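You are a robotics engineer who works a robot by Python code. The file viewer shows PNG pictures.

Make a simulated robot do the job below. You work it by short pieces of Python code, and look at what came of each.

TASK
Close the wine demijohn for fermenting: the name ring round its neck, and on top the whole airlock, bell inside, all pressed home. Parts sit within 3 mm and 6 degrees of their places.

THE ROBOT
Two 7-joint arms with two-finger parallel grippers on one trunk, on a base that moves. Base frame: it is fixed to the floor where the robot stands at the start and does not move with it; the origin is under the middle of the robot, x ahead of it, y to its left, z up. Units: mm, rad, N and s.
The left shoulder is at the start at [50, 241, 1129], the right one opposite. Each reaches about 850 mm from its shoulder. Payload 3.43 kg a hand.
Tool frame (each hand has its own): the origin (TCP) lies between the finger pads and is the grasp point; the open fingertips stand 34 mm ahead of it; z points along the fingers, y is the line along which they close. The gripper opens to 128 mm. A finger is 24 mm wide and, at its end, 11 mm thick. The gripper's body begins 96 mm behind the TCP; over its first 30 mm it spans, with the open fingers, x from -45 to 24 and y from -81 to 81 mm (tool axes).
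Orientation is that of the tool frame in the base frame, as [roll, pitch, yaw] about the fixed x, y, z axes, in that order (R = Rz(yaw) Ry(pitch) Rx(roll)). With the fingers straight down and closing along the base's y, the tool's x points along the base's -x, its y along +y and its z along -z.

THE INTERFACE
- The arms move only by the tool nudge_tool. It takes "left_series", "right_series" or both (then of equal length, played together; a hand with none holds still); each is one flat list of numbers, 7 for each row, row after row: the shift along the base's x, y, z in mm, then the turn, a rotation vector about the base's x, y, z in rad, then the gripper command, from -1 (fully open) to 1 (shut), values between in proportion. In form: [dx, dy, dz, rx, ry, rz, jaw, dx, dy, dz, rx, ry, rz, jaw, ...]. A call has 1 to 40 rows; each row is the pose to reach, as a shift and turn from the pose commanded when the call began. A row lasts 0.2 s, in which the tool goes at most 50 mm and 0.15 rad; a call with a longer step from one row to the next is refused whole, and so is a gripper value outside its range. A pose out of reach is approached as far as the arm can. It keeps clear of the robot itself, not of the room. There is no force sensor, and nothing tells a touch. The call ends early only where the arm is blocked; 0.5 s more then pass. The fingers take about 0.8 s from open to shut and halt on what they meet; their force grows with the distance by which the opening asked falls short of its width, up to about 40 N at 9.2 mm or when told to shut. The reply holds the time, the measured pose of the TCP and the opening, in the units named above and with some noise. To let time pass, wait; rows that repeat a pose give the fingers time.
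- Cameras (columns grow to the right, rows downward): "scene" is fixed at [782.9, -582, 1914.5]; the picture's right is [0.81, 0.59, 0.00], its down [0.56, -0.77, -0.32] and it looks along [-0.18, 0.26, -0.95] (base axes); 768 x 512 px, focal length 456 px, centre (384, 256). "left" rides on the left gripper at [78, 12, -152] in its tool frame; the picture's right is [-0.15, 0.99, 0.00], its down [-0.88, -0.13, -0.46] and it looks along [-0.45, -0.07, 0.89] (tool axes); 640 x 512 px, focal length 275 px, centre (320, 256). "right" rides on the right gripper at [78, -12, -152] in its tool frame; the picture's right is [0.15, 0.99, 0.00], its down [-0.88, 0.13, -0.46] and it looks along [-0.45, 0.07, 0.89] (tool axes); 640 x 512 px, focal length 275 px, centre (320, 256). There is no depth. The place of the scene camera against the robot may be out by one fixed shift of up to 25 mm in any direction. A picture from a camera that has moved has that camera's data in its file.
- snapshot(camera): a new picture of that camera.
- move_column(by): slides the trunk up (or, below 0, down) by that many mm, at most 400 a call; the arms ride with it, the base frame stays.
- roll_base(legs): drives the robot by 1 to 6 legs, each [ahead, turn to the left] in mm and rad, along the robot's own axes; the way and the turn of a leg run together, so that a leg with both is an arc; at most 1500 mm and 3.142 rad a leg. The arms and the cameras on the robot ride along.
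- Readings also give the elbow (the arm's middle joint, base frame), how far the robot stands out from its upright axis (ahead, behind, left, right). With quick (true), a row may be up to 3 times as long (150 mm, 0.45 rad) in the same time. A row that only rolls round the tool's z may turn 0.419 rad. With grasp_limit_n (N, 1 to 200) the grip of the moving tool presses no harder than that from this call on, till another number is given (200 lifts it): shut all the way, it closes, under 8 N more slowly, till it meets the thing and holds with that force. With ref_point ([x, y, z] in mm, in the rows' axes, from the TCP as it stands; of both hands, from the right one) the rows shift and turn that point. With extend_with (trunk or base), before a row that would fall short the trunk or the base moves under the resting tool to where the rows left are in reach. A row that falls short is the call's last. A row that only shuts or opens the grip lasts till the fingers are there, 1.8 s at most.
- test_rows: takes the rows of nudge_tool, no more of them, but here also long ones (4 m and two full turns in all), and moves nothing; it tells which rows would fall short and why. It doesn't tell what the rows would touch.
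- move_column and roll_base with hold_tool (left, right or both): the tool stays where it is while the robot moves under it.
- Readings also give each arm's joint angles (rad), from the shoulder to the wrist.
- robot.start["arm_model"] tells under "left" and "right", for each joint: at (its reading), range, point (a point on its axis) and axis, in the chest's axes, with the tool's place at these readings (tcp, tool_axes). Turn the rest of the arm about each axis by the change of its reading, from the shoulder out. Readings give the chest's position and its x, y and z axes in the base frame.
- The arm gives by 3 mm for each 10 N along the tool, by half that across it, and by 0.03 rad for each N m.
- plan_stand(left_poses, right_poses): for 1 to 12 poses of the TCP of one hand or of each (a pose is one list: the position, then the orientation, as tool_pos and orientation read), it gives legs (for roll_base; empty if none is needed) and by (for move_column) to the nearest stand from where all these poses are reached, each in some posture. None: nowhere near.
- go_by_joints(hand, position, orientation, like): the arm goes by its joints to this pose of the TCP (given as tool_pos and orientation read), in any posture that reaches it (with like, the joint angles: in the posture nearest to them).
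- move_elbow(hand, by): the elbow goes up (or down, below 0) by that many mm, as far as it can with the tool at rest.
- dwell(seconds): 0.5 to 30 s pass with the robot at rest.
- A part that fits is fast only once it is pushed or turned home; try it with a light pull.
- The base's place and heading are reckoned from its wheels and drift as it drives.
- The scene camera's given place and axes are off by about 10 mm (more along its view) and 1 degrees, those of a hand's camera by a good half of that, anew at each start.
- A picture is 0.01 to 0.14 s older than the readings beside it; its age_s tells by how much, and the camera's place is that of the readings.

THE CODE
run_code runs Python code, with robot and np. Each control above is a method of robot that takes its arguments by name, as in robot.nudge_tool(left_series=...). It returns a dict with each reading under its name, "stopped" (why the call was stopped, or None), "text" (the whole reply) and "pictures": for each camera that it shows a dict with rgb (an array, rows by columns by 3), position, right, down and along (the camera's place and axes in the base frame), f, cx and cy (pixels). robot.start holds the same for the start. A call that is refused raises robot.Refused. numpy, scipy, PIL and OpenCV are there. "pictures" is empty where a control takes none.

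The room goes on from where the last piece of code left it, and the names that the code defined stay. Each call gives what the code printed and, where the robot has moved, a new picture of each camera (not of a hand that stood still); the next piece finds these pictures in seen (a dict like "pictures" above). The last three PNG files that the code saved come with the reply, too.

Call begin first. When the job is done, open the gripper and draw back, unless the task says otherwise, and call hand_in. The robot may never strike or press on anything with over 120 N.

Request:
begin()

```text
The code runs in /workdir/runs/start0.
clock: 0.0
left_tool_pos: [440.1, -25.5, 1142.4]
left_orientation: [3.141, 0.0, -3.14]
left_opening: 127.9
left_joint angles: [2.164, 0.044, -1.609, 1.148, -1.016, 1.794, -1.983]
left_elbow: [310.5, 233.8, 1299.7]
right_tool_pos: [391.7, -314.4, 1155.6]
right_orientation: [-3.141, -0.001, -3.141]
right_opening: 128.3
right_joint angles: [-0.25, 2.388, 0.59, 1.679, -0.763, 1.658, -2.641]
right_elbow: [123.8, -445.5, 1350.6]
trunk travel left (down, up): [-300.0, 101.0]
robot x, y, heading: [4.2, -1.3, 0.004]
stands out: [485.0, 280.0, 297.0, 519.0]
chest position: [0.2, 0.7, 1129.9]
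chest axes: [[1.0, 0.0, 0.0], [0.0, 1.0, 0.0], [0.0, 0.0, 1.0]]
at 0 s; pictures: scene, right, left
```

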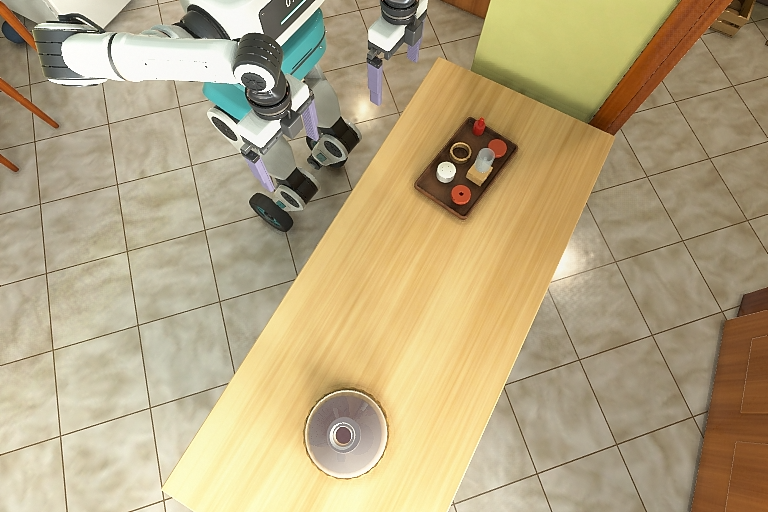

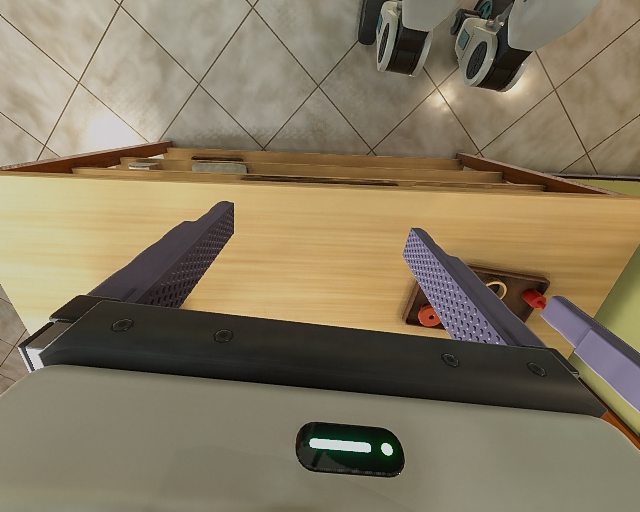

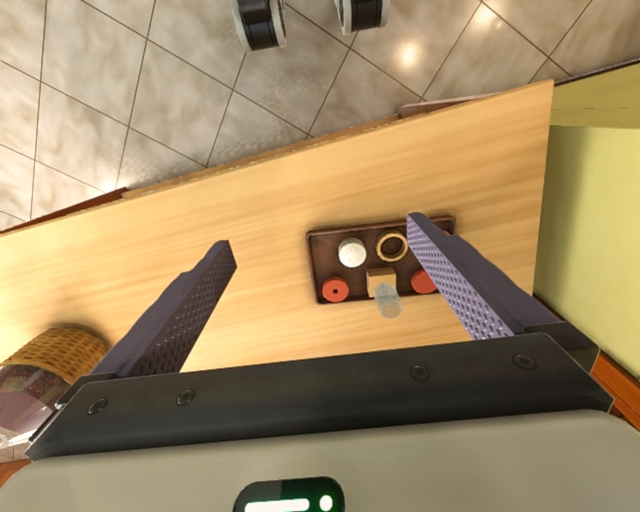

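```python
from PIL import Image
import cv2
print(robot.start.keys())
print(robot.start['text'])
P=robot.start['pictures']
for k,v in P.items():
    print(k,{a:b for a,b in v.items() if a!='rgb'})
print(robot.start['arm_model'])
def crop(p,box,s,name):
    im=Image.fromarray(p['rgb']).crop(box)
    im=im.resize((im.width*s,im.height*s),Image.LANCZOS); im.save(name)
crop(P['scene'],(400,100,540,230),7,'a.png')
crop(P['scene'],(290,370,410,490),7,'b.png')
crop(P['left'],(290,200,470,330),6,'c.png')
```

```text
dict_keys(['stopped', 'text', 'clock', 'left_tool_pos', 'left_orientation', 'left_opening', 'left_joint angles', 'left_elbow', 'right_tool_pos', 'right_orientation', 'right_opening', 'right_joint angles', 'right_elbow', 'trunk travel left (down, up)', 'robot x, y, heading', 'stands out', 'chest position', 'chest axes', 'pictures', 'arm_model'])
clock: 0.0
left_tool_pos: [440.1, -25.5, 1142.4]
left_orientation: [3.141, 0.0, -3.14]
left_opening: 127.9
left_joint angles: [2.164, 0.044, -1.609, 1.148, -1.016, 1.794, -1.983]
left_elbow: [310.5, 233.8, 1299.7]
right_tool_pos: [391.7, -314.4, 1155.6]
right_orientation: [-3.141, -0.001, -3.141]
right_opening: 128.3
right_joint angles: [-0.25, 2.388, 0.59, 1.679, -0.763, 1.658, -2.641]
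right_elbow: [123.8, -445.5, 1350.6]
trunk travel left (down, up): [-300.0, 101.0]
robot x, y, heading: [4.2, -1.3, 0.004]
stands out: [485.0, 280.0, 297.0, 519.0]
chest position: [0.2, 0.7, 1129.9]
chest axes: [[1.0, 0.0, 0.0], [0.0, 1.0, 0.0], [0.0, 0.0, 1.0]]
scene {'position': array([ 782.9, -582. , 1914.5]), 'right': array([0.8108, 0.5853, 0.    ]), 'down': array([ 0.5554, -0.7693, -0.3157]), 'along': array([-0.1848,  0.256 , -0.9488]), 'f': 455.5, 'cx': 384.0, 'cy': 256.0, 'age_s': 0.124}
right {'position': array([ 313.3, -324.3, 1308.4]), 'right': array([-1.460e-01,  9.893e-01,  5.000e-04]), 'down': array([0.8805, 0.1297, 0.456 ]), 'along': array([ 0.4511,  0.067 , -0.8899]), 'f': 274.9, 'cx': 320.0, 'cy': 256.0, 'age_s': 0.036}
left {'position': array([ 361.5,  -12.5, 1294.5]), 'right': array([ 1.455e-01,  9.893e-01, -8.000e-04]), 'down': array([ 0.8798, -0.1291,  0.4576]), 'along': array([ 0.4527, -0.0673, -0.8891]), 'f': 274.9, 'cx': 320.0, 'cy': 256.0, 'age_s': 0.038}
{'left': {'at': [2.16491, 0.04276, -1.60972, 1.14843, -1.01665, 1.79333, -1.98269], 'range': [[-1.15192, 2.96706], [-0.40143, 2.56563], [-2.56563, 2.56563], [0.03491, 2.51327], [-2.86234, 2.86234], [-2.00713, 2.00713], [-3.00197, 3.00197]], 'point': [[50.0, 176.8, 0.0], [50.0, 241.2, 0.0], [127.0, 245.1, 52.0], [307.8, 234.4, 173.2], [360.0, 157.7, 204.8], [439.9, -24.5, 250.0], [439.9, -24.5, 195.0]], 'axis': [[0.0, -1.0, 0.0], [-0.5598, 0.0, 0.8287], [-0.8279, -0.0428, -0.5593], [0.558, 0.0388, -0.829], [-0.3916, 0.893, -0.2218], [0.9158, 0.4016, 0.0004], [-0.0007, 0.0008, 1.0]], 'slides': [False, False, False, False, False, False, False], 'tcp': [440.1, -24.7, 14.0], 'tool_axes': [[-1.0, -0.0014, -0.0007], [-0.0014, 1.0, -0.0008], [0.0007, -0.0008, -1.0]]}, 'right': {'at': [-0.24871, 2.38796,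 0.59062, 1.6797, -0.76271, 1.65736, -2.64138], 'range': [[-1.15192, 2.96706], [-0.40143, 2.56563], [-2.56563, 2.56563], [0.03491, 2.51327], [-2.86234, 2.86234], [-2.00713, 2.00713], [-3.00197, 3.00197]], 'point': [[50.0, -176.7, 0.0], [50.0, -241.1, 0.0], [66.7, -304.8, 65.7], [123.6, -445.2, 222.4], [213.1, -412.0, 245.2], [391.4, -314.5, 262.9], [391.4, -314.5, 207.9]], 'axis': [[0.0, -1.0, 0.0], [-0.9692, 0.0, 0.2462], [0.1795, -0.6843, 0.7067], [-0.3998, 0.6057, 0.688], [0.874, 0.478, 0.0871], [-0.4798, 0.8774, -0.0004], [0.0007, -0.0001, -1.0]], 'slides': [False, False, False, False, False, False, False], 'tcp': [391.5, -314.5, 26.9], 'tool_axes': [[-1.0, -0.0002, -0.0007], [-0.0002, 1.0, -0.0001], [0.0007, -0.0001, -1.0]]}}
at 0 s; pictures: a.png, b.png, c.png
```

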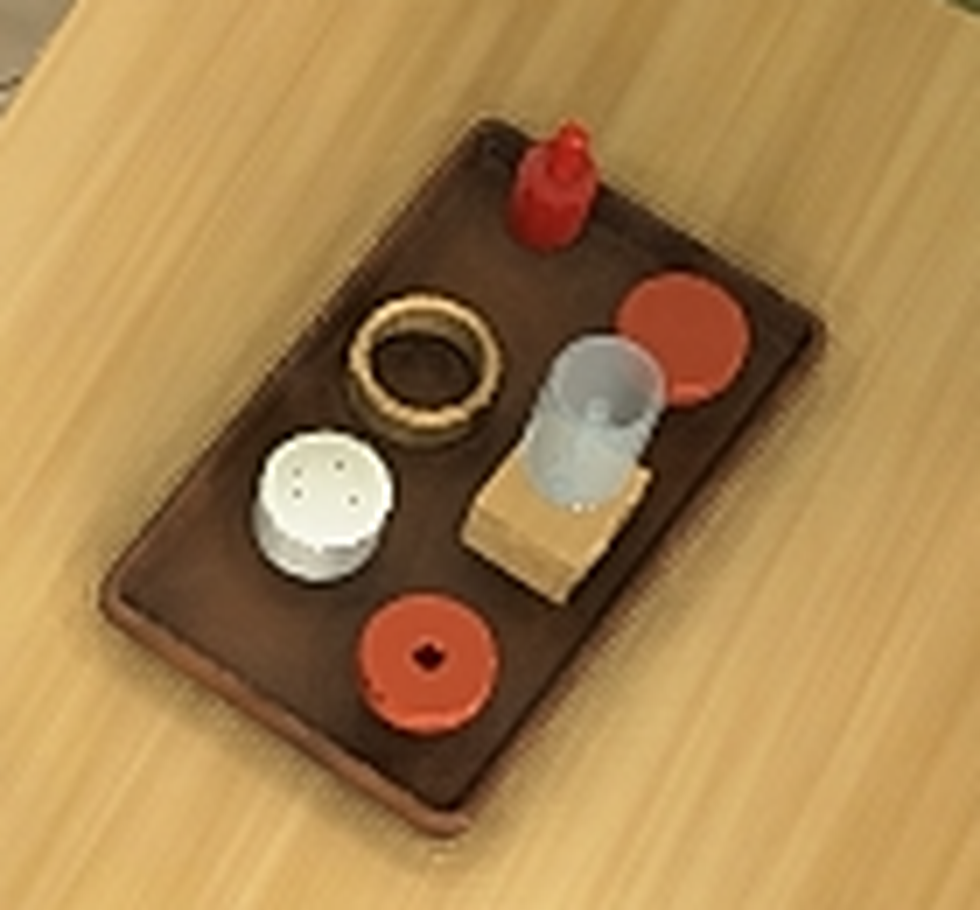

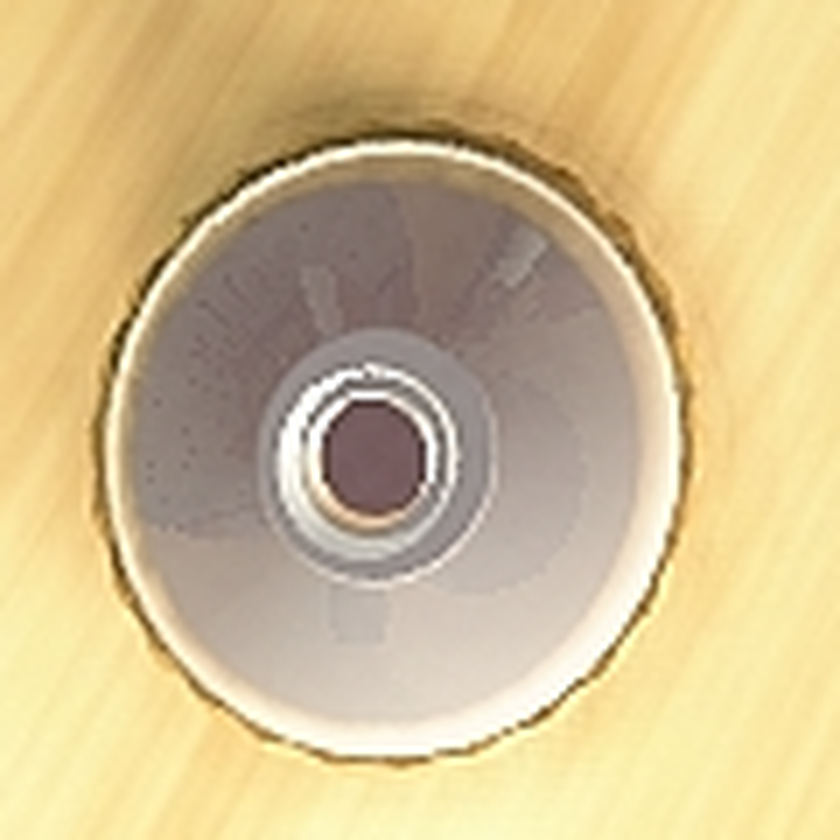

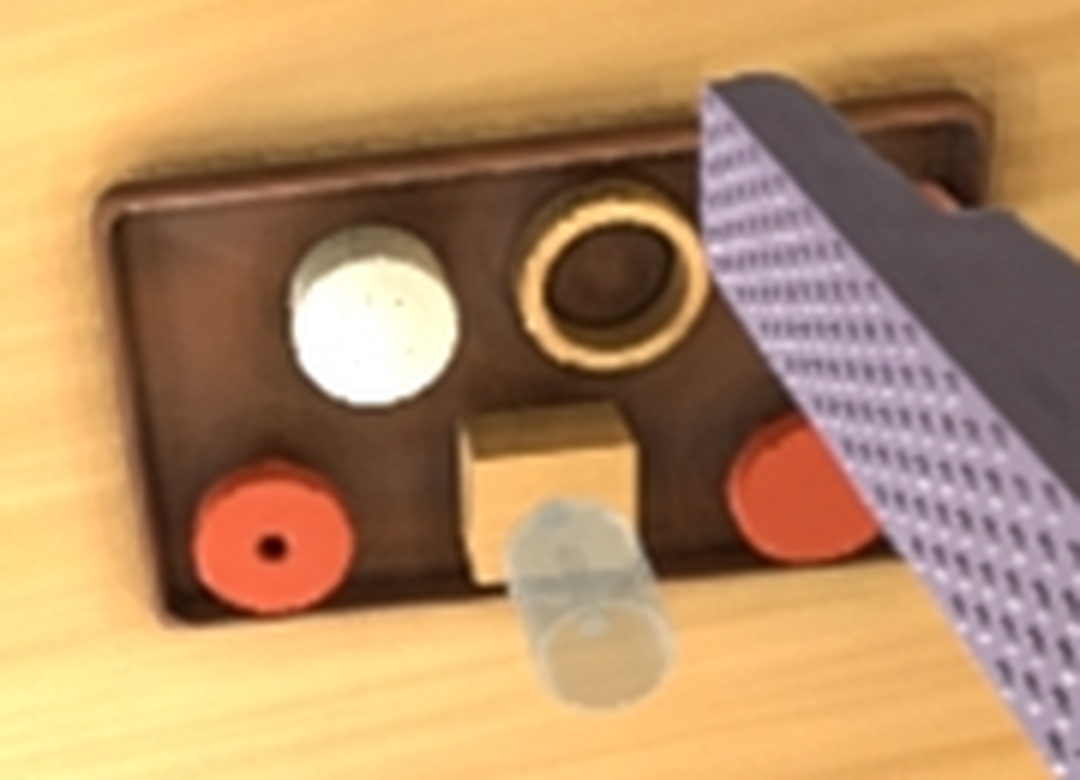

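```python
from scipy.spatial.transform import Rotation as Rot
np.set_printoptions(precision=2,suppress=True,linewidth=160)
def ray(p,u,v):
    d=np.array(p['right'])*(u-p['cx'])/p['f']+np.array(p['down'])*(v-p['cy'])/p['f']+np.array(p['along'])
    return np.array(p['position'],float),d/np.linalg.norm(d)
def tri(obs):
    A=np.zeros((3,3));b=np.zeros(3);rs=[]
    for p,u,v in obs:
        o,d=ray(p,u,v);M=np.eye(3)-np.outer(d,d);A+=M;b+=M@o;rs.append((o,M))
    x=np.linalg.solve(A,b)
    return x,np.array([np.linalg.norm(M@(x-o)) for o,M in rs])
def onz(p,u,v,z):
    o,d=ray(p,u,v);return o+d*(z-o[2])/d[2]
def proj(p,X):
    d=np.asarray(X,float)-p['position'];z=d@p['along']
    return np.stack([p['cx']+p['f']*(d@p['right'])/z,p['cy']+p['f']*(d@p['down'])/z],-1)
S=P['scene'];L=P['left'];Rr=P['right']
def sc(x,y):return (S,400+x/7,100+y/7)
def lc(x,y):return (L,290+x/6,200+y/6)
print('bung',tri([sc(428,657),lc(272,547),(Rr,429,317)]))
print('cap',tri([sc(325,490),lc(374,330)]))
print('ring',tri([sc(425,360),lc(615,285)]))
print('body top',tri([sc(605,385),lc(605,655)]))
print('solid',tri([sc(683,335),lc(808,498)]))
print('table corner',tri([(S,440,57),(L,554,80)]))
for z in (800,850): 
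    print(z,[onz(S,*q,z) for q in [(440,57),(614,135),(162,489),(450,511),(346,433)]])
crop(Rr,(390,250,570,350),6,'a.png')
crop(L,(0,300,140,470),6,'b.png')
```

```text
bung (array([648.35, -39.77, 861.75]), array([11.25, 15.89,  6.93]))
cap (array([578.08,   0.51, 862.89]), array([13.65, 13.65]))
ring (array([576.11,  70.82, 860.14]), array([13.08, 13.08]))
body top (array([646.66,  49.84, 938.81]), array([10.96, 10.96]))
solid (array([649.31, 124.41, 876.06]), array([10.25, 10.25]))
table corner (array([364.43, 276.49, 880.45]), array([9.2, 9.2]))
800 [array([332.41, 330.7 , 800.  ]), array([882.2, 392. , 800. ]), array([  485.91, -1006.38,   800.  ]), array([1024.12, -670.98,  800.  ]), array([ 744.81, -677.45,  800.  ])]
850 [array([352.62, 289.75, 850.  ]), array([877.75, 348.31, 850.  ]), array([ 499.24, -987.34,  850.  ]), array([1013.3 , -666.99,  850.  ]), array([ 746.52, -673.17,  850.  ])]
at 0 s; pictures: a.png, b.png
```

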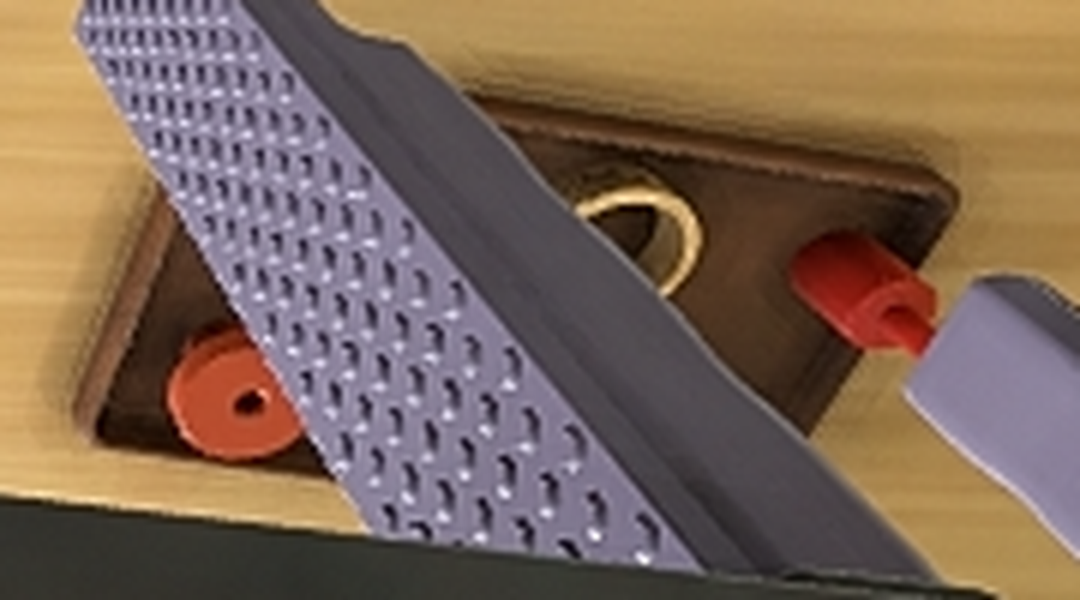

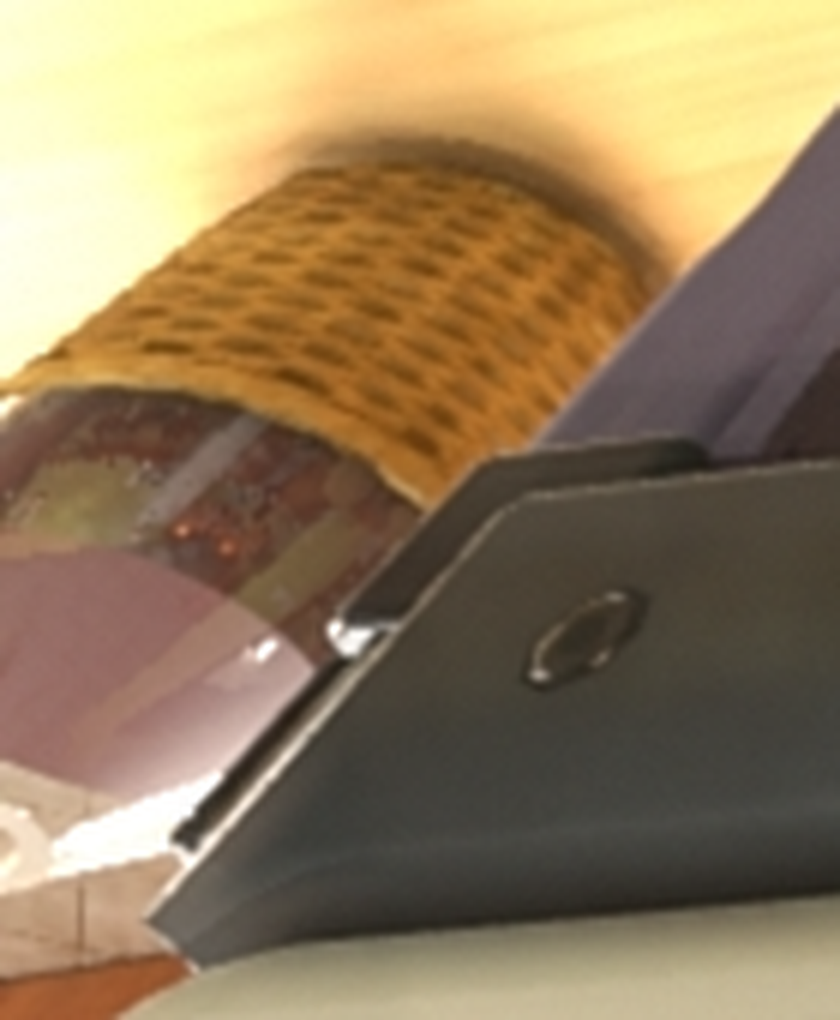

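```python
st={'r':robot.start}
def upd(r):
    if 'left_tool_pos' in r: st['r']=r
    if r.get('stopped'): print('STOPPED:',r['stopped'])
    return r
def pose(h,r=None):
    r=r or st['r']
    return np.array(r[h+'_tool_pos'],float),Rot.from_euler('xyz',r[h+'_orientation'])
jaw={'left':-1.0,'right':-1.0}
def jw(mm): return float(np.clip(1-2*mm/128.,-1,1))
def Rt(yaw=0,tilt=0,roll=0):
    # fingers down, camera on the near side; tilt: fingers swing ahead; yaw about base z (deg)
    return Rot.from_euler('z',yaw,degrees=True)*Rot.from_euler('y',-tilt,degrees=True)*Rot.from_euler('y',180,degrees=True)*Rot.from_euler('z',roll,degrees=True)
def rows_for(dp,rv,j,step=30,rstep=0.1,nmin=1):
    n=int(max(nmin,np.ceil(np.linalg.norm(dp)/step),np.ceil(np.linalg.norm(rv)/rstep)))
    out=[]
    for i in range(1,n+1):
        out+=list(np.asarray(dp)*i/n)+list(np.asarray(rv)*i/n)+[j]
    return [float(x) for x in out]
def nudge(h,dp=(0,0,0),rv=(0,0,0),j=None,step=30,rstep=0.1,nmin=1,**kw):
    if j is not None: jaw[h]=j
    return upd(robot.nudge_tool(**{h+'_series':rows_for(dp,rv,jaw[h],step,rstep,nmin)},**kw))
def delta(h,p=None,R=None):
    p0,R0=pose(h)
    dp=np.zeros(3) if p is None else np.asarray(p,float)-p0
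    rv=np.zeros(3) if R is None else (R*R0.inv()).as_rotvec()
    return dp,rv
def go(h,p=None,R=None,j=None,step=30,rstep=0.1,**kw):
    dp,rv=delta(h,p,R)
    r=nudge(h,dp,rv,j,step,rstep,**kw)
    show(h);return r
def test(h,p=None,R=None):
    dp,rv=delta(h,p,R)
    return robot.test_rows(**{h+'_series':rows_for(dp,rv,jaw[h],45,0.14)})['text']
def show(h):
    r=st['r'];print(h,r[h+'_tool_pos'],r[h+'_orientation'],'open',r[h+'_opening'],'q',r[h+'_joint angles'],'elb',r[h+'_elbow'],'t',r['clock'])
print(Rt().as_matrix(),Rt(0,30).as_matrix())
r=robot.snapshot(camera='right');print(r.keys());print(r['text'])
print(test('right',[430,-400,1200],Rt(-40,50)))
```

```text
[[-1.  0.  0.]
 [ 0.  1.  0.]
 [-0.  0. -1.]] [[-0.87  0.    0.5 ]
 [ 0.    1.    0.  ]
 [-0.5   0.   -0.87]]
dict_keys(['stopped', 'text', 'taken', 'pictures'])
taken
every row is in reach
at 0 s; pictures: scene
```

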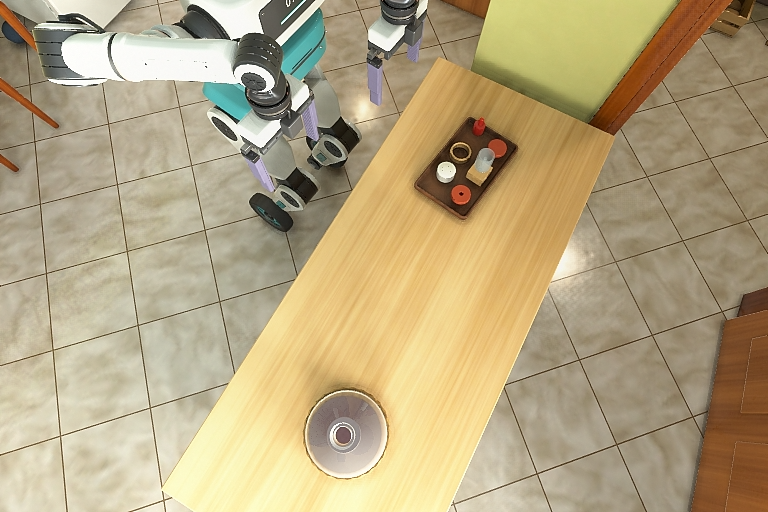

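```python
r=go('right',[500,-450,1200],Rt(-42,55))
print(r['text'])
print(r['pictures'].keys())
r=go('left',[540,60,1020],Rt(0,10))
```

```text
right [498.4, -450.2, 1199.1] [-3.134, 0.961, 2.414] open 128.3 q [-0.091, 2.344, 0.372, 1.946, -1.737, 1.265, -1.677] elb [89.7, -456.7, 1348.8] t 2.9
clock: 2.9
left_tool_pos: [440.0, -25.5, 1142.4]
left_orientation: [3.141, 0.001, -3.14]
left_opening: 127.9
left_joint angles: [2.164, 0.044, -1.609, 1.148, -1.018, 1.792, -1.983]
left_elbow: [310.5, 233.8, 1299.7]
right_tool_pos: [498.4, -450.2, 1199.1]
right_orientation: [-3.134, 0.961, 2.414]
right_opening: 128.3
right_joint angles: [-0.091, 2.344, 0.372, 1.946, -1.737, 1.265, -1.677]
right_elbow: [89.7, -456.7, 1348.8]
right joints allow a turn about the tool's z of: [4.712, -1.222]
trunk travel left (down, up): [-300.0, 101.0]
robot x, y, heading: [4.2, -1.3, 0.004]
stands out: [575.0, 280.0, 297.0, 532.0]
chest position: [0.2, 0.7, 1130.1]
chest axes: [[1.0, 0.0, 0.0], [0.0, 1.0, -0.0001], [0.0, 0.0001, 1.0]]
dict_keys([])
left [539.7, 60.2, 1019.8] [3.141, 0.174, -3.141] open 127.9 q [1.965, 0.284, -1.761, 1.358, -1.335, 1.496, -2.098] elb [329.9, 309.1, 1238.9] t 4.6
at 5 s; pictures: scene, right, left
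```

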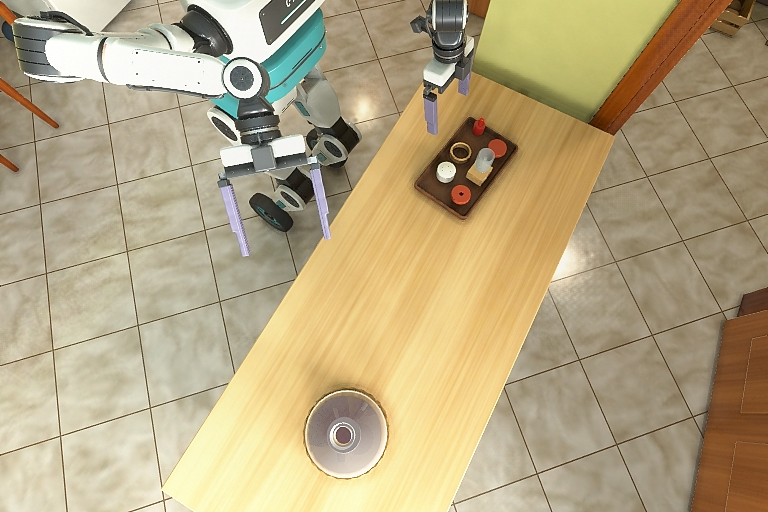

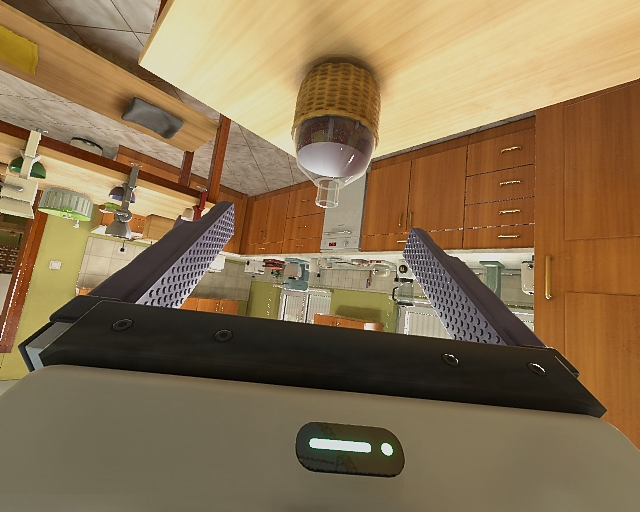

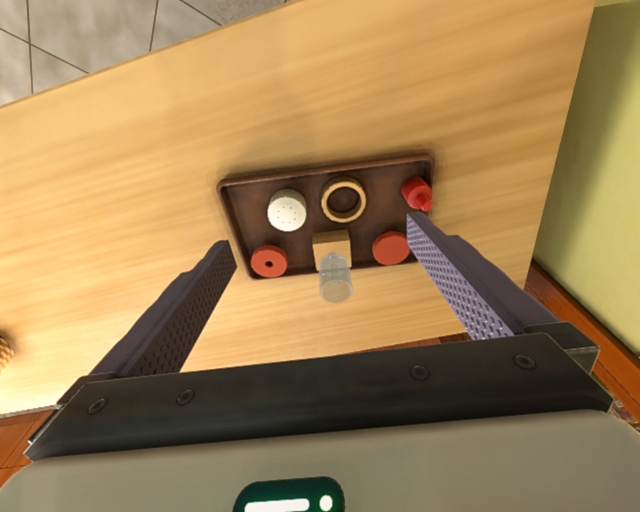

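```python
V={}
V['R1']=seen['right'];V['L1']=seen['left'];V['L0']=L;V['R0']=Rr;V['S0']=S
def gcrop(p,box,s,name,grid=10):
    from PIL import ImageDraw
    im=Image.fromarray(p['rgb']).crop(box)
    im=im.resize((im.width*s,im.height*s),Image.BICUBIC)
    d=ImageDraw.Draw(im)
    if grid:
        for x in range((box[0]//grid+1)*grid,box[2],grid):
            X=(x-box[0]+0.5)*s;d.line([(X,0),(X,8)],fill=(0,0,255));d.text((X-8,9),str(x),fill=(0,0,255))
        for y in range((box[1]//grid+1)*grid,box[3],grid):
            Y=(y-box[1]+0.5)*s;d.line([(0,Y),(8,Y)],fill=(0,0,255));d.text((10,Y-5),str(y),fill=(0,0,255))
    im.save(name)
gcrop(V['R1'],(270,45,400,220),6,'a.png')
gcrop(V['L1'],(210,140,450,315),5,'b.png')
print(tri([(V['R1'],327,204),(S,342.5,435.5)]))
```

```text
(array([ 754.88, -657.27, 1053.09]), array([6.63, 6.63]))
at 5 s; pictures: a.png, b.png
```

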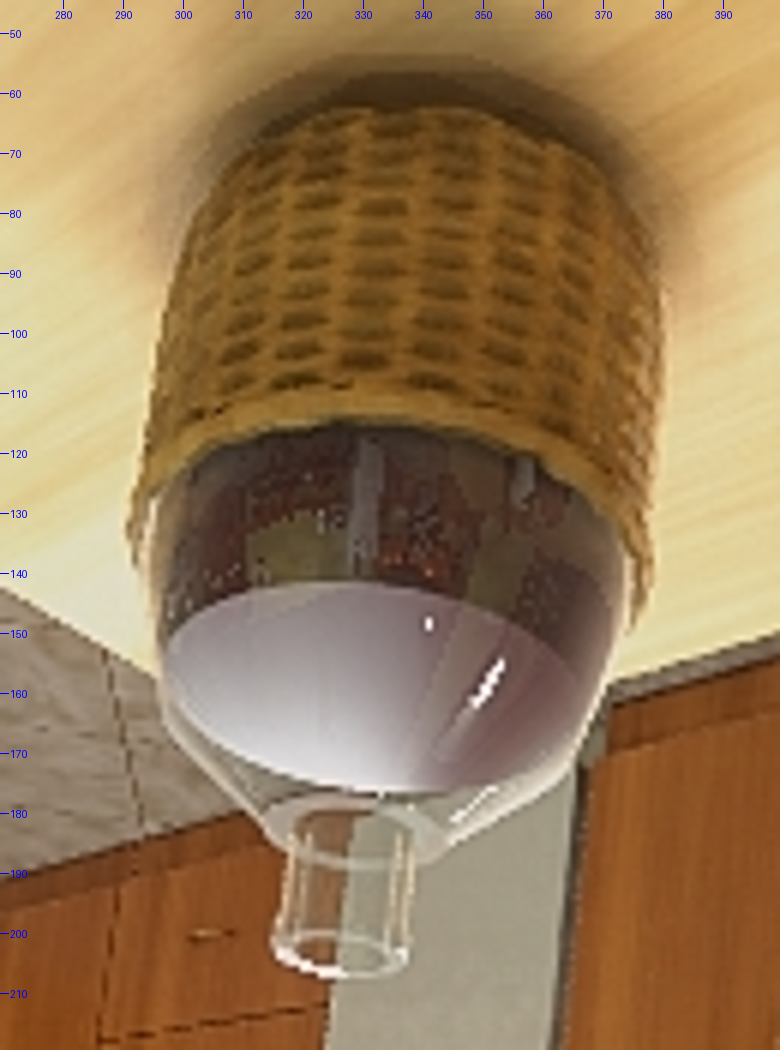

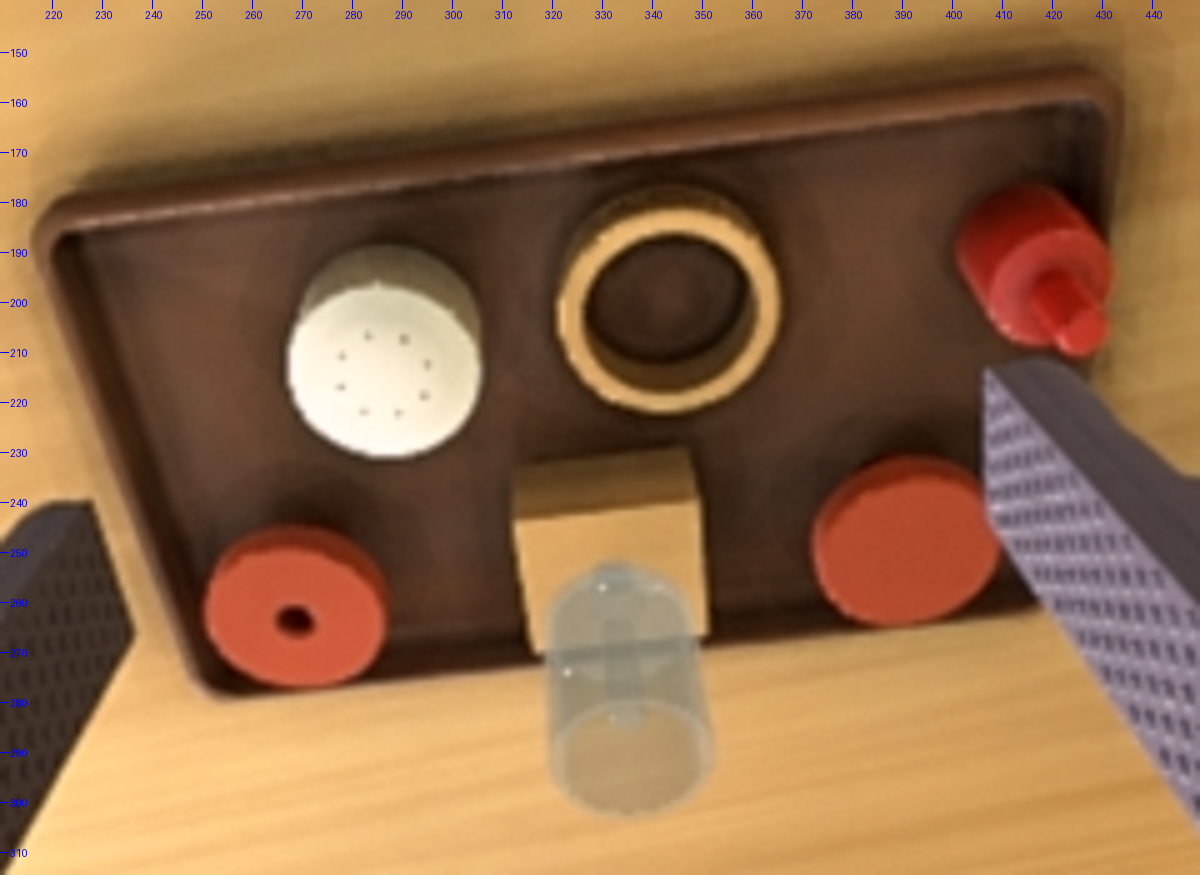

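```python
L1=V['L1']
def l1(x,y):return (L1,210+x/5-.5,140+y/5-.5)
def lc(x,y):return (L,290+x/6-.5,200+y/6-.5)
print('bung',tri([lc(272,547),l1(294,620)]))
print('cap',tri([lc(374,330),l1(384,373)]))
print('ring',tri([lc(615,285),l1(668,310)]))
print('body',tri([lc(605,655),l1(632,757)]))
print('block',tri([lc(470,455),l1(520,520)]),tri([lc(636,445),l1(700,502)]),tri([lc(457,418),l1(513,465)]))
print('tray',tri([lc(105,195),l1(45,215)]),tri([lc(980,100),l1(1110,80)]))
def P6(p,R): return [float(x) for x in list(p)+list(R.as_euler('xyz'))]
for tilt in (0,20,30):
  for h in ('left','right'):
    ps=[P6([590,150,860],Rt(30,tilt)),P6([660,-40,850],Rt(10,tilt)),P6([755,-657,1030],Rt(-50,tilt)),P6([755,-657,1250],Rt(-50,tilt))]
    try:
        r=robot.plan_stand(**{h+'_poses':ps});print(tilt,h,r['text'])
    except Exception as e: print(tilt,h,e)
```

```text
bung (array([668.77, -28.67, 848.02]), array([0.32, 0.32]))
cap (array([600.15,  12.04, 838.1 ]), array([0.68, 0.68]))
ring (array([595.65,  86.84, 836.26]), array([0.03, 0.03]))
body (array([670.96,  63.24, 917.96]), array([0.14, 0.14]))
block (array([652.23,  39.09, 835.58]), array([1.41, 1.41])) (array([646.98,  89.4 , 848.27]), array([0.41, 0.41])) (array([649.85,  37.99, 812.5 ]), array([0.07, 0.07]))
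tray (array([550.77, -65.12, 821.61]), array([1.35, 1.35])) (array([561.18, 202.83, 814.  ]), array([1.01, 1.01]))
0 left legs: [[0.0, -1.19], [403.9, 0.0], [0.0, 0.143]]
by: 100.0
0 right legs: [[0.0, -0.983], [270.4, 0.0], [0.0, 2.03]]
by: 100.0
20 left legs: [[0.0, -1.19], [403.9, 0.0], [0.0, 0.143]]
by: 100.0
20 right legs: [[0.0, -0.983], [270.4, 0.0], [0.0, 2.03]]
by: 100.0
30 left legs: [[0.0, -1.293], [546.0, 0.0], [0.0, 0.77]]
by: 100.0
30 right legs: [[0.0, -0.983], [270.4, 0.0], [0.0, 2.03]]
by: 100.0
at 5 s; pictures: scene
```

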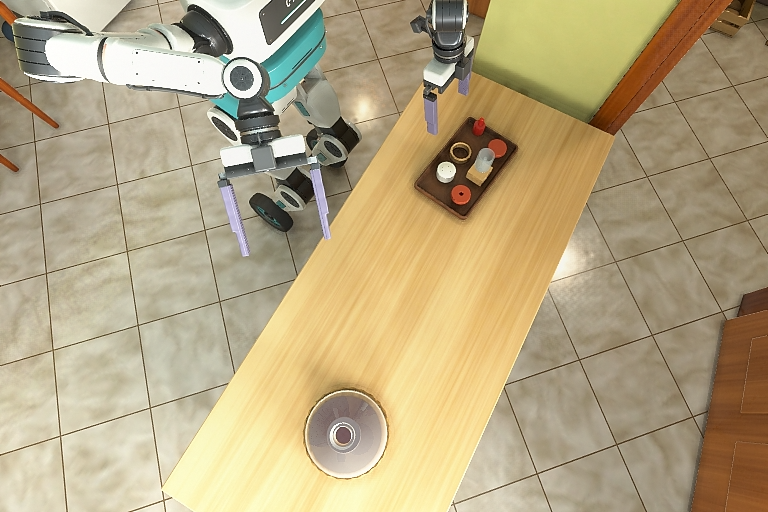

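```python
for p,uv in [(V['L0'],(553,80)),(V['L0'],(0,232)),(V['R0'],(0,175)),(V['R0'],(640,197)),(V['L1'],(0,107)),(V['L1'],(290,2)),(V['R1'],(139,64)),(S,(440,57)),(S,(162,489))]:
    print(uv,onz(p,*uv,805))
print('knee',tri([(V['L0'],262,45),(V['R0'],398,70)]),tri([(V['L0'],363,25),(V['R0'],490,85)]))
print('wheel',onz(S,272,212,100),onz(S,318,152,100))
gcrop(S,(170,0,400,250),4,'a.png',20)
AM=robot.start['arm_model']
def fk(h,q):
    m=AM[h];Rm=np.eye(3);t=np.zeros(3);pts=[];axs=[]
    for i in range(7):
        a=np.array(m['axis'][i]);a/=np.linalg.norm(a);p=np.array(m['point'][i])
        pts.append(Rm@p+t);axs.append(Rm@a)
        Ri=Rot.from_rotvec(a*(q[i]-m['at'][i])).as_matrix()
        t=t+Rm@(p-Ri@p);Rm=Rm@Ri
    return Rm@np.array(m['tcp'])+t,Rm@np.array(m['tool_axes']).T,np.array(pts),np.array(axs)
for h in ('left','right'):
    p,Rm,_,_=fk(h,st['r'][h+'_joint angles']);print(p+st['r']['chest position'],Rot.from_matrix(Rm).as_euler('xyz'),st['r'][h+'_tool_pos'])
```

```text
(553, 80) [366.78 340.89 805.  ]
(0, 232) [ 470.42 -649.42  805.  ]
(0, 175) [ 490.92 -875.83  805.  ]
(640, 197) [360.3  282.91 805.  ]
(0, 107) [ 437.14 -278.35  805.  ]
(290, 2) [398.44  58.04 805.  ]
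(139, 64) [ 506.73 -985.12  805.  ]
(440, 57) [334.43 326.6  805.  ]
(162, 489) [  487.25 -1004.48   805.  ]
knee (array([ 181.38, -135.02,  432.68]), array([4.06, 4.06])) (array([178.48, 120.72, 433.27]), array([4.57, 4.57]))
wheel [ -82.18 -213.69  100.  ] [-105.17  135.84  100.  ]
[ 539.44   60.88 1021.16] [3.14 0.17 3.14] [539.7, 60.2, 1019.8]
[ 498.67 -448.83 1201.93] [-3.13  0.96  2.42] [497.5, -450.2, 1200.1]
at 5 s; pictures: a.png
```

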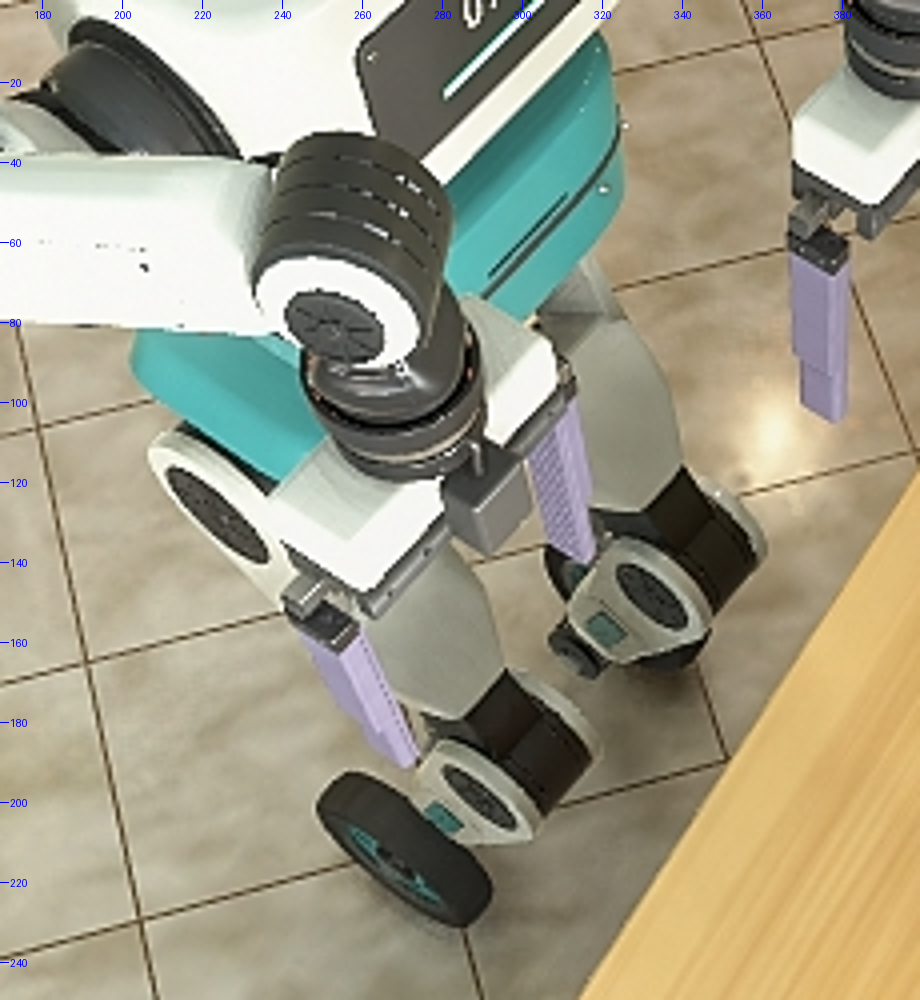

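```python
from scipy.optimize import least_squares
def ik(h,p,Rm,q0,w=0.002):
    lo,hi=np.array(AM[h]['range']).T
    mid=(lo+hi)/2
    def f(q):
        pp,RR,_,_=fk(h,q)
        return np.r_[(pp-p)/100,Rot.from_matrix(RR@Rm.T).as_rotvec(),w*(q-q0)]
    s=least_squares(f,np.clip(q0,lo+.051,hi-.051),bounds=(lo+.05,hi-.05),max_nfev=60)
    return s.x,np.linalg.norm(s.fun[:3])*100,np.linalg.norm(s.fun[3:6])
def tochest(p,R,stand,cz):
    Rb=Rot.from_euler('z',stand[2],degrees=True)
    return Rb.inv().apply(np.array(p,float)-[stand[0],stand[1],cz]),(Rb.inv()*R).as_matrix()
q0=np.array(st['r']['left_joint angles'])
for stand in [(160,-450,-30),(170,-500,-20),(160,-420,-45),(190,-520,0),(180,-480,-35)]:
    sh=np.array(stand[:2])+Rot.from_euler('z',stand[2],degrees=True).apply([50,241,0])[:2]
    print(stand,'edge dist',(402-0.105*stand[1]-stand[0])*.9945,'shoulder',sh)
    for nm,p,yaw,cz in [('bell',[590,165,900],50,1180),('ring',[596,87,850],50,1180),('bung',[669,-29,860],30,1180),('body',[671,63,1000],30,1180),('neck',[755,-657,1040],-35,1230),('top',[755,-657,1250],-35,1230)]:
        pc,Rc=tochest(p,Rt(yaw,0),stand,cz)
        q,e,er=ik('left',pc,Rc,q0)
        print('  ',nm,round(np.linalg.norm(pc-Rc[:,2]*236-[50,241,0])),q,round(e,1),round(er,3))
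```

```text
(160, -450, -30) edge dist 287.659125 shoulder [ 323.8  -266.29]
   bell 509 [ 1.63  2.18 -1.72  1.31 -1.58  1.47 -2.62] 0.0 0.0
   ring 456 [ 1.58  2.2  -1.87  1.59 -1.58  1.28 -2.35] 0.0 0.0
   bung 427 [ 1.65  1.96 -1.88  1.73 -1.64  1.34 -2.32] 0.0 0.0
   body 482 [ 1.8   1.98 -1.5   1.46 -1.7   1.84 -2.63] 0.0 0.0
   neck 584 [ 1.73  0.14 -1.79  0.73 -1.32  1.56 -2.65] 0.0 0.0
   top 636 [ 2.01 -0.13 -1.59  0.13 -1.43  1.9  -2.95] 4.1 0.092
(170, -500, -20) edge dist 282.93525 shoulder [ 299.41 -290.64]
   bell 542 [ 1.72  1.89 -1.79  1.09 -1.57  1.48 -2.71] 0.0 0.0
   ring 489 [ 1.65  1.94 -1.92  1.42 -1.56  1.3  -2.43] 0.0 0.0
   bung 461 [ 1.71  1.72 -1.95  1.57 -1.59  1.33 -2.42] 0.0 0.0
   body 516 [ 1.91  1.72 -1.64  1.26 -1.7   1.8  -2.74] 0.0 0.0
   neck 586 [ 1.73  0.01 -1.77  0.7  -1.32  1.56 -2.73] 0.0 0.0
   top 638 [ 2.   -0.2  -1.4   0.21 -1.57  1.9  -2.95] 4.6 0.104
(160, -420, -45) edge dist 284.52645 shoulder [ 365.77 -284.94]
   bell 505 [ 1.28  2.49 -1.86  1.33 -1.22  1.19 -2.75] 0.0 0.0
   ring 447 [ 1.14  2.45 -1.98  1.63 -1.2   0.9  -2.5 ] 0.0 0.0
   bung 406 [ 1.54  2.36 -1.84  1.82 -1.62  1.29 -2.36] 0.0 0.0
   body 466 [ 1.68  2.37 -1.39  1.54 -1.66  1.83 -2.68] 0.0 0.0
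   neck 540 [ 1.8   0.55 -1.85  1.1  -1.33  1.52 -2.44] 0.0 0.0
   top 596 [ 2.07  0.3  -1.75  0.58 -1.28  1.95 -2.68] 0.0 0.0
(190, -520, 0) edge dist 265.13370000000003 shoulder [ 240. -279.]
   bell 567 [ 1.72  1.33 -1.97  0.9  -1.38  1.39 -2.72] 0.0 0.0
   ring 519 [ 1.68  1.38 -2.03  1.24 -1.43  1.24 -2.43] 0.0 0.0
   bung 504 [ 1.68  1.15 -2.01  1.34 -1.44  1.25 -2.46] 0.0 0.0
   body 553 [ 1.91  1.15 -1.92  1.01 -1.43  1.61 -2.78] 0.0 0.0
   neck 640 [ 1.66 -0.35 -1.57  0.54 -1.51  1.47 -2.86] 6.6 0.154
   top 688 [ 2.06 -0.35 -1.57  0.42 -1.24  1.6  -2.93] 13.2 0.31
(180, -480, -35) edge dist 270.9018 shoulder [ 359.19 -311.26]
   bell 531 [ 1.6   2.3  -1.72  1.17 -1.54  1.45 -2.79] 0.0 0.0
   ring 473 [ 1.55  2.36 -1.87  1.51 -1.54  1.26 -2.52] 0.0 0.0
   bung 427 [ 1.59  2.18 -1.84  1.73 -1.62  1.32 -2.45] 0.0 0.0
   body 490 [ 1.71  2.16 -1.41  1.41 -1.69  1.83 -2.78] 0.0 0.0
   neck 528 [ 1.8   0.46 -1.83  1.19 -1.32  1.51 -2.45] 0.0 0.0
   top 585 [ 2.07  0.26 -1.71  0.72 -1.23  1.93 -2.65] 0.0 0.0
at 5 s; pictures: none, as the robot has not moved
```

```python
r=go('left',[420,150,1150],Rt(0,0))
r=go('right',[370,-280,1170],Rt(0,30))
r=upd(robot.move_column(by=95));print(r['text'])
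```

```text
left [420.1, 151.6, 1150.0] [-3.136, 0.004, 3.137] open 127.9 q [2.229, 0.578, -1.644, 1.578, -1.007, 1.843, -2.086] elb [262.5, 395.5, 1290.6] t 6.6
right [370.9, -278.5, 1169.4] [3.137, 0.523, 3.135] open 128.3 q [0.087, 2.168, 0.639, 2.166, -1.058, 1.372, -2.279] elb [50.4, -493.0, 1312.3] t 8.9
clock: 10.6
left_tool_pos: [421.7, 152.0, 1243.1]
left_orientation: [-3.138, 0.004, 3.137]
left_opening: 127.9
left_joint angles: [2.231, 0.578, -1.648, 1.576, -1.007, 1.843, -2.087]
left_elbow: [264.3, 394.5, 1387.0]
right_tool_pos: [371.6, -278.4, 1263.7]
right_orientation: [3.136, 0.523, 3.135]
right_opening: 128.3
right_joint angles: [0.084, 2.162, 0.639, 2.166, -1.059, 1.375, -2.279]
right_elbow: [48.9, -490.9, 1410.2]
trunk travel left (down, up): [-395.0, 6.0]
robot x, y, heading: [4.2, -1.3, 0.004]
stands out: [467.0, 280.0, 457.0, 565.0]
chest position: [-0.2, 1.5, 1224.0]
chest axes: [[1.0, 0.0, -0.0002], [0.0, 1.0, 0.0], [0.0002, 0.0, 1.0]]
at 11 s; pictures: scene, right, left
```

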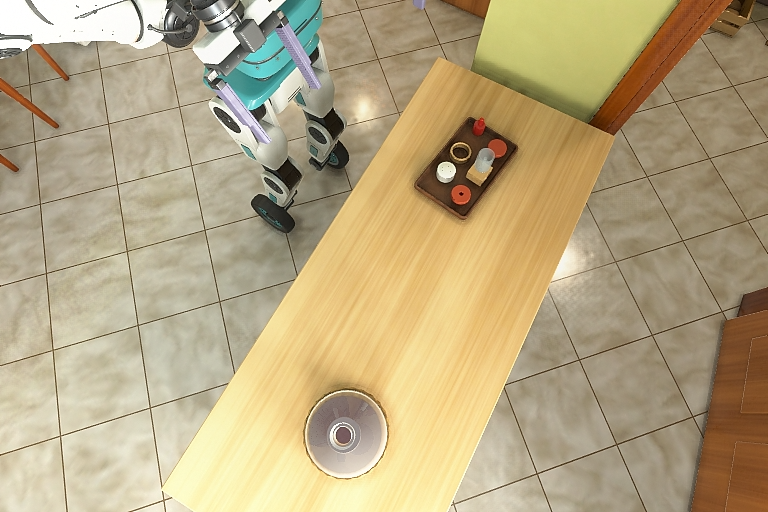

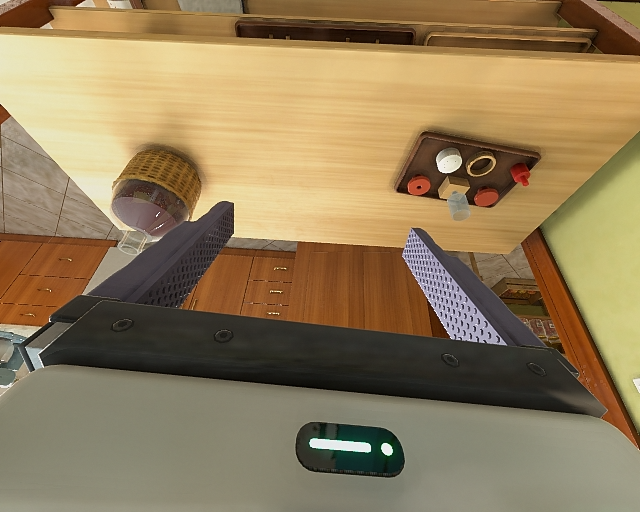

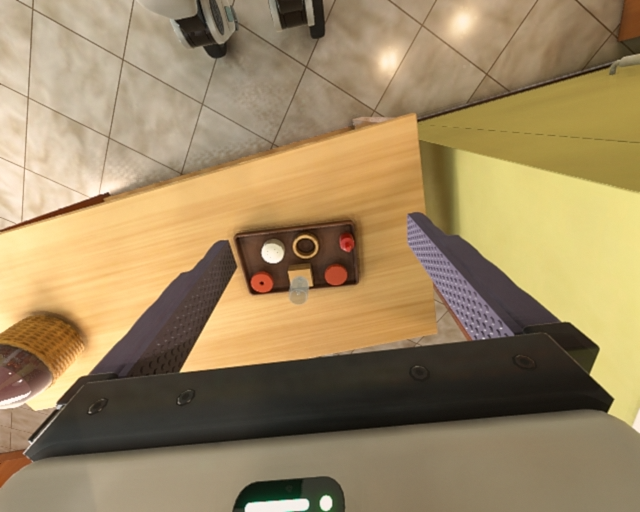

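```python
r=upd(robot.roll_base(legs=[[0,float(np.radians(-73))]]));print(r['text'])
```

```text
clock: 14.3
left_tool_pos: [255.4, -367.6, 1245.6]
left_orientation: [-3.14, 0.001, 1.825]
left_opening: 127.9
left_joint angles: [2.231, 0.578, -1.646, 1.576, -1.007, 1.843, -2.087]
left_elbow: [447.2, -155.3, 1391.5]
right_tool_pos: [-173.6, -431.1, 1264.7]
right_orientation: [3.136, 0.52, 1.824]
right_opening: 128.3
right_joint angles: [0.082, 2.166, 0.641, 2.164, -1.059, 1.374, -2.279]
right_elbow: [-461.5, -173.2, 1407.5]
trunk travel left (down, up): [-395.0, 6.0]
robot x, y, heading: [1.7, 0.6, -1.308]
stands out: [466.0, 280.0, 457.0, 564.0]
chest position: [-0.2, 1.5, 1224.0]
chest axes: [[0.2546, -0.967, 0.0], [0.967, 0.2546, -0.0002], [0.0002, 0.0, 1.0]]
at 14 s; pictures: scene, right, left
```

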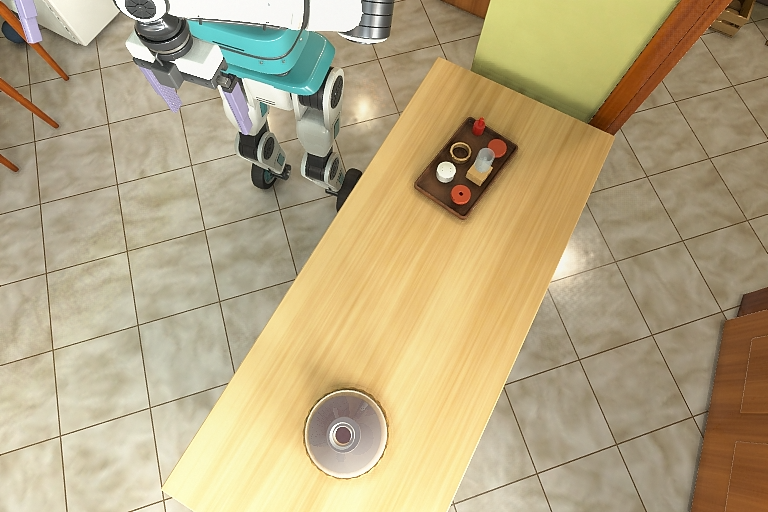

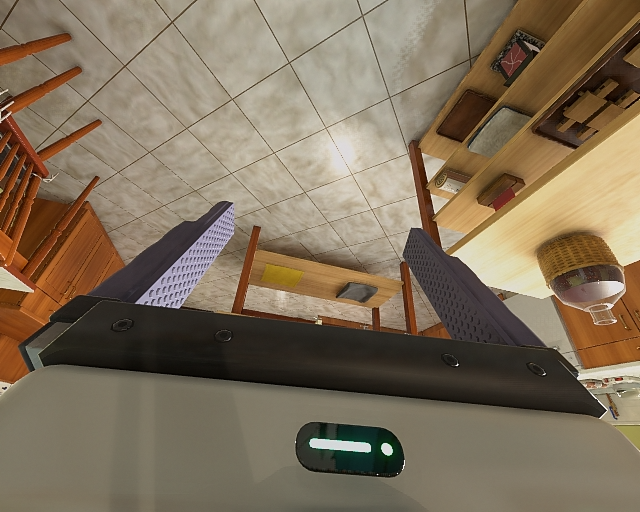

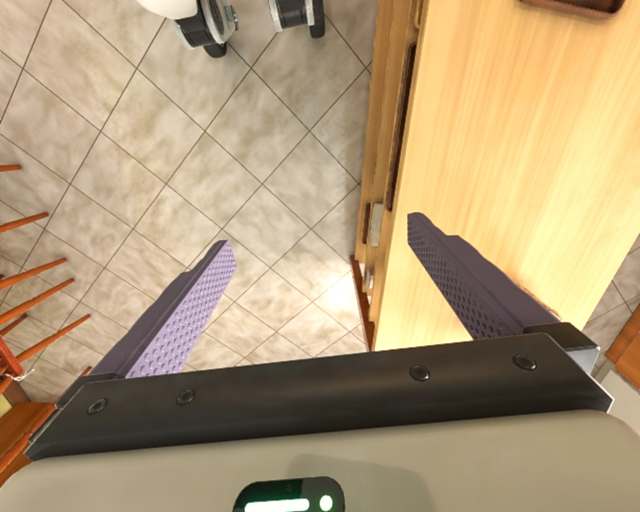

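```python
r=upd(robot.roll_base(legs=[[510,float(np.radians(4))]]));print(r['robot x, y, heading'],r['stopped'])
h0=r['robot x, y, heading'][2]
r=upd(robot.roll_base(legs=[[0,float(np.radians(-36)-h0)]]));print(r['text'])
```

```text
[143.5, -493.9, -1.246] None
clock: 19.6
left_tool_pos: [573.3, -617.7, 1244.2]
left_orientation: [-3.14, 0.003, 2.506]
left_opening: 127.9
left_joint angles: [2.229, 0.578, -1.644, 1.574, -1.009, 1.843, -2.087]
left_elbow: [590.0, -331.5, 1389.7]
right_tool_pos: [279.6, -937.3, 1265.1]
right_orientation: [3.138, 0.522, 2.502]
right_opening: 128.3
right_joint angles: [0.08, 2.166, 0.641, 2.164, -1.059, 1.372, -2.279]
right_elbow: [-104.1, -920.2, 1408.8]
trunk travel left (down, up): [-395.0, 6.0]
robot x, y, heading: [143.3, -492.6, -0.635]
stands out: [467.0, 280.0, 457.0, 565.0]
chest position: [143.7, -494.0, 1222.8]
chest axes: [[0.8073, -0.5901, 0.0], [0.5901, 0.8073, 0.0004], [-0.0002, -0.0003, 1.0]]
at 20 s; pictures: scene, right, left
```

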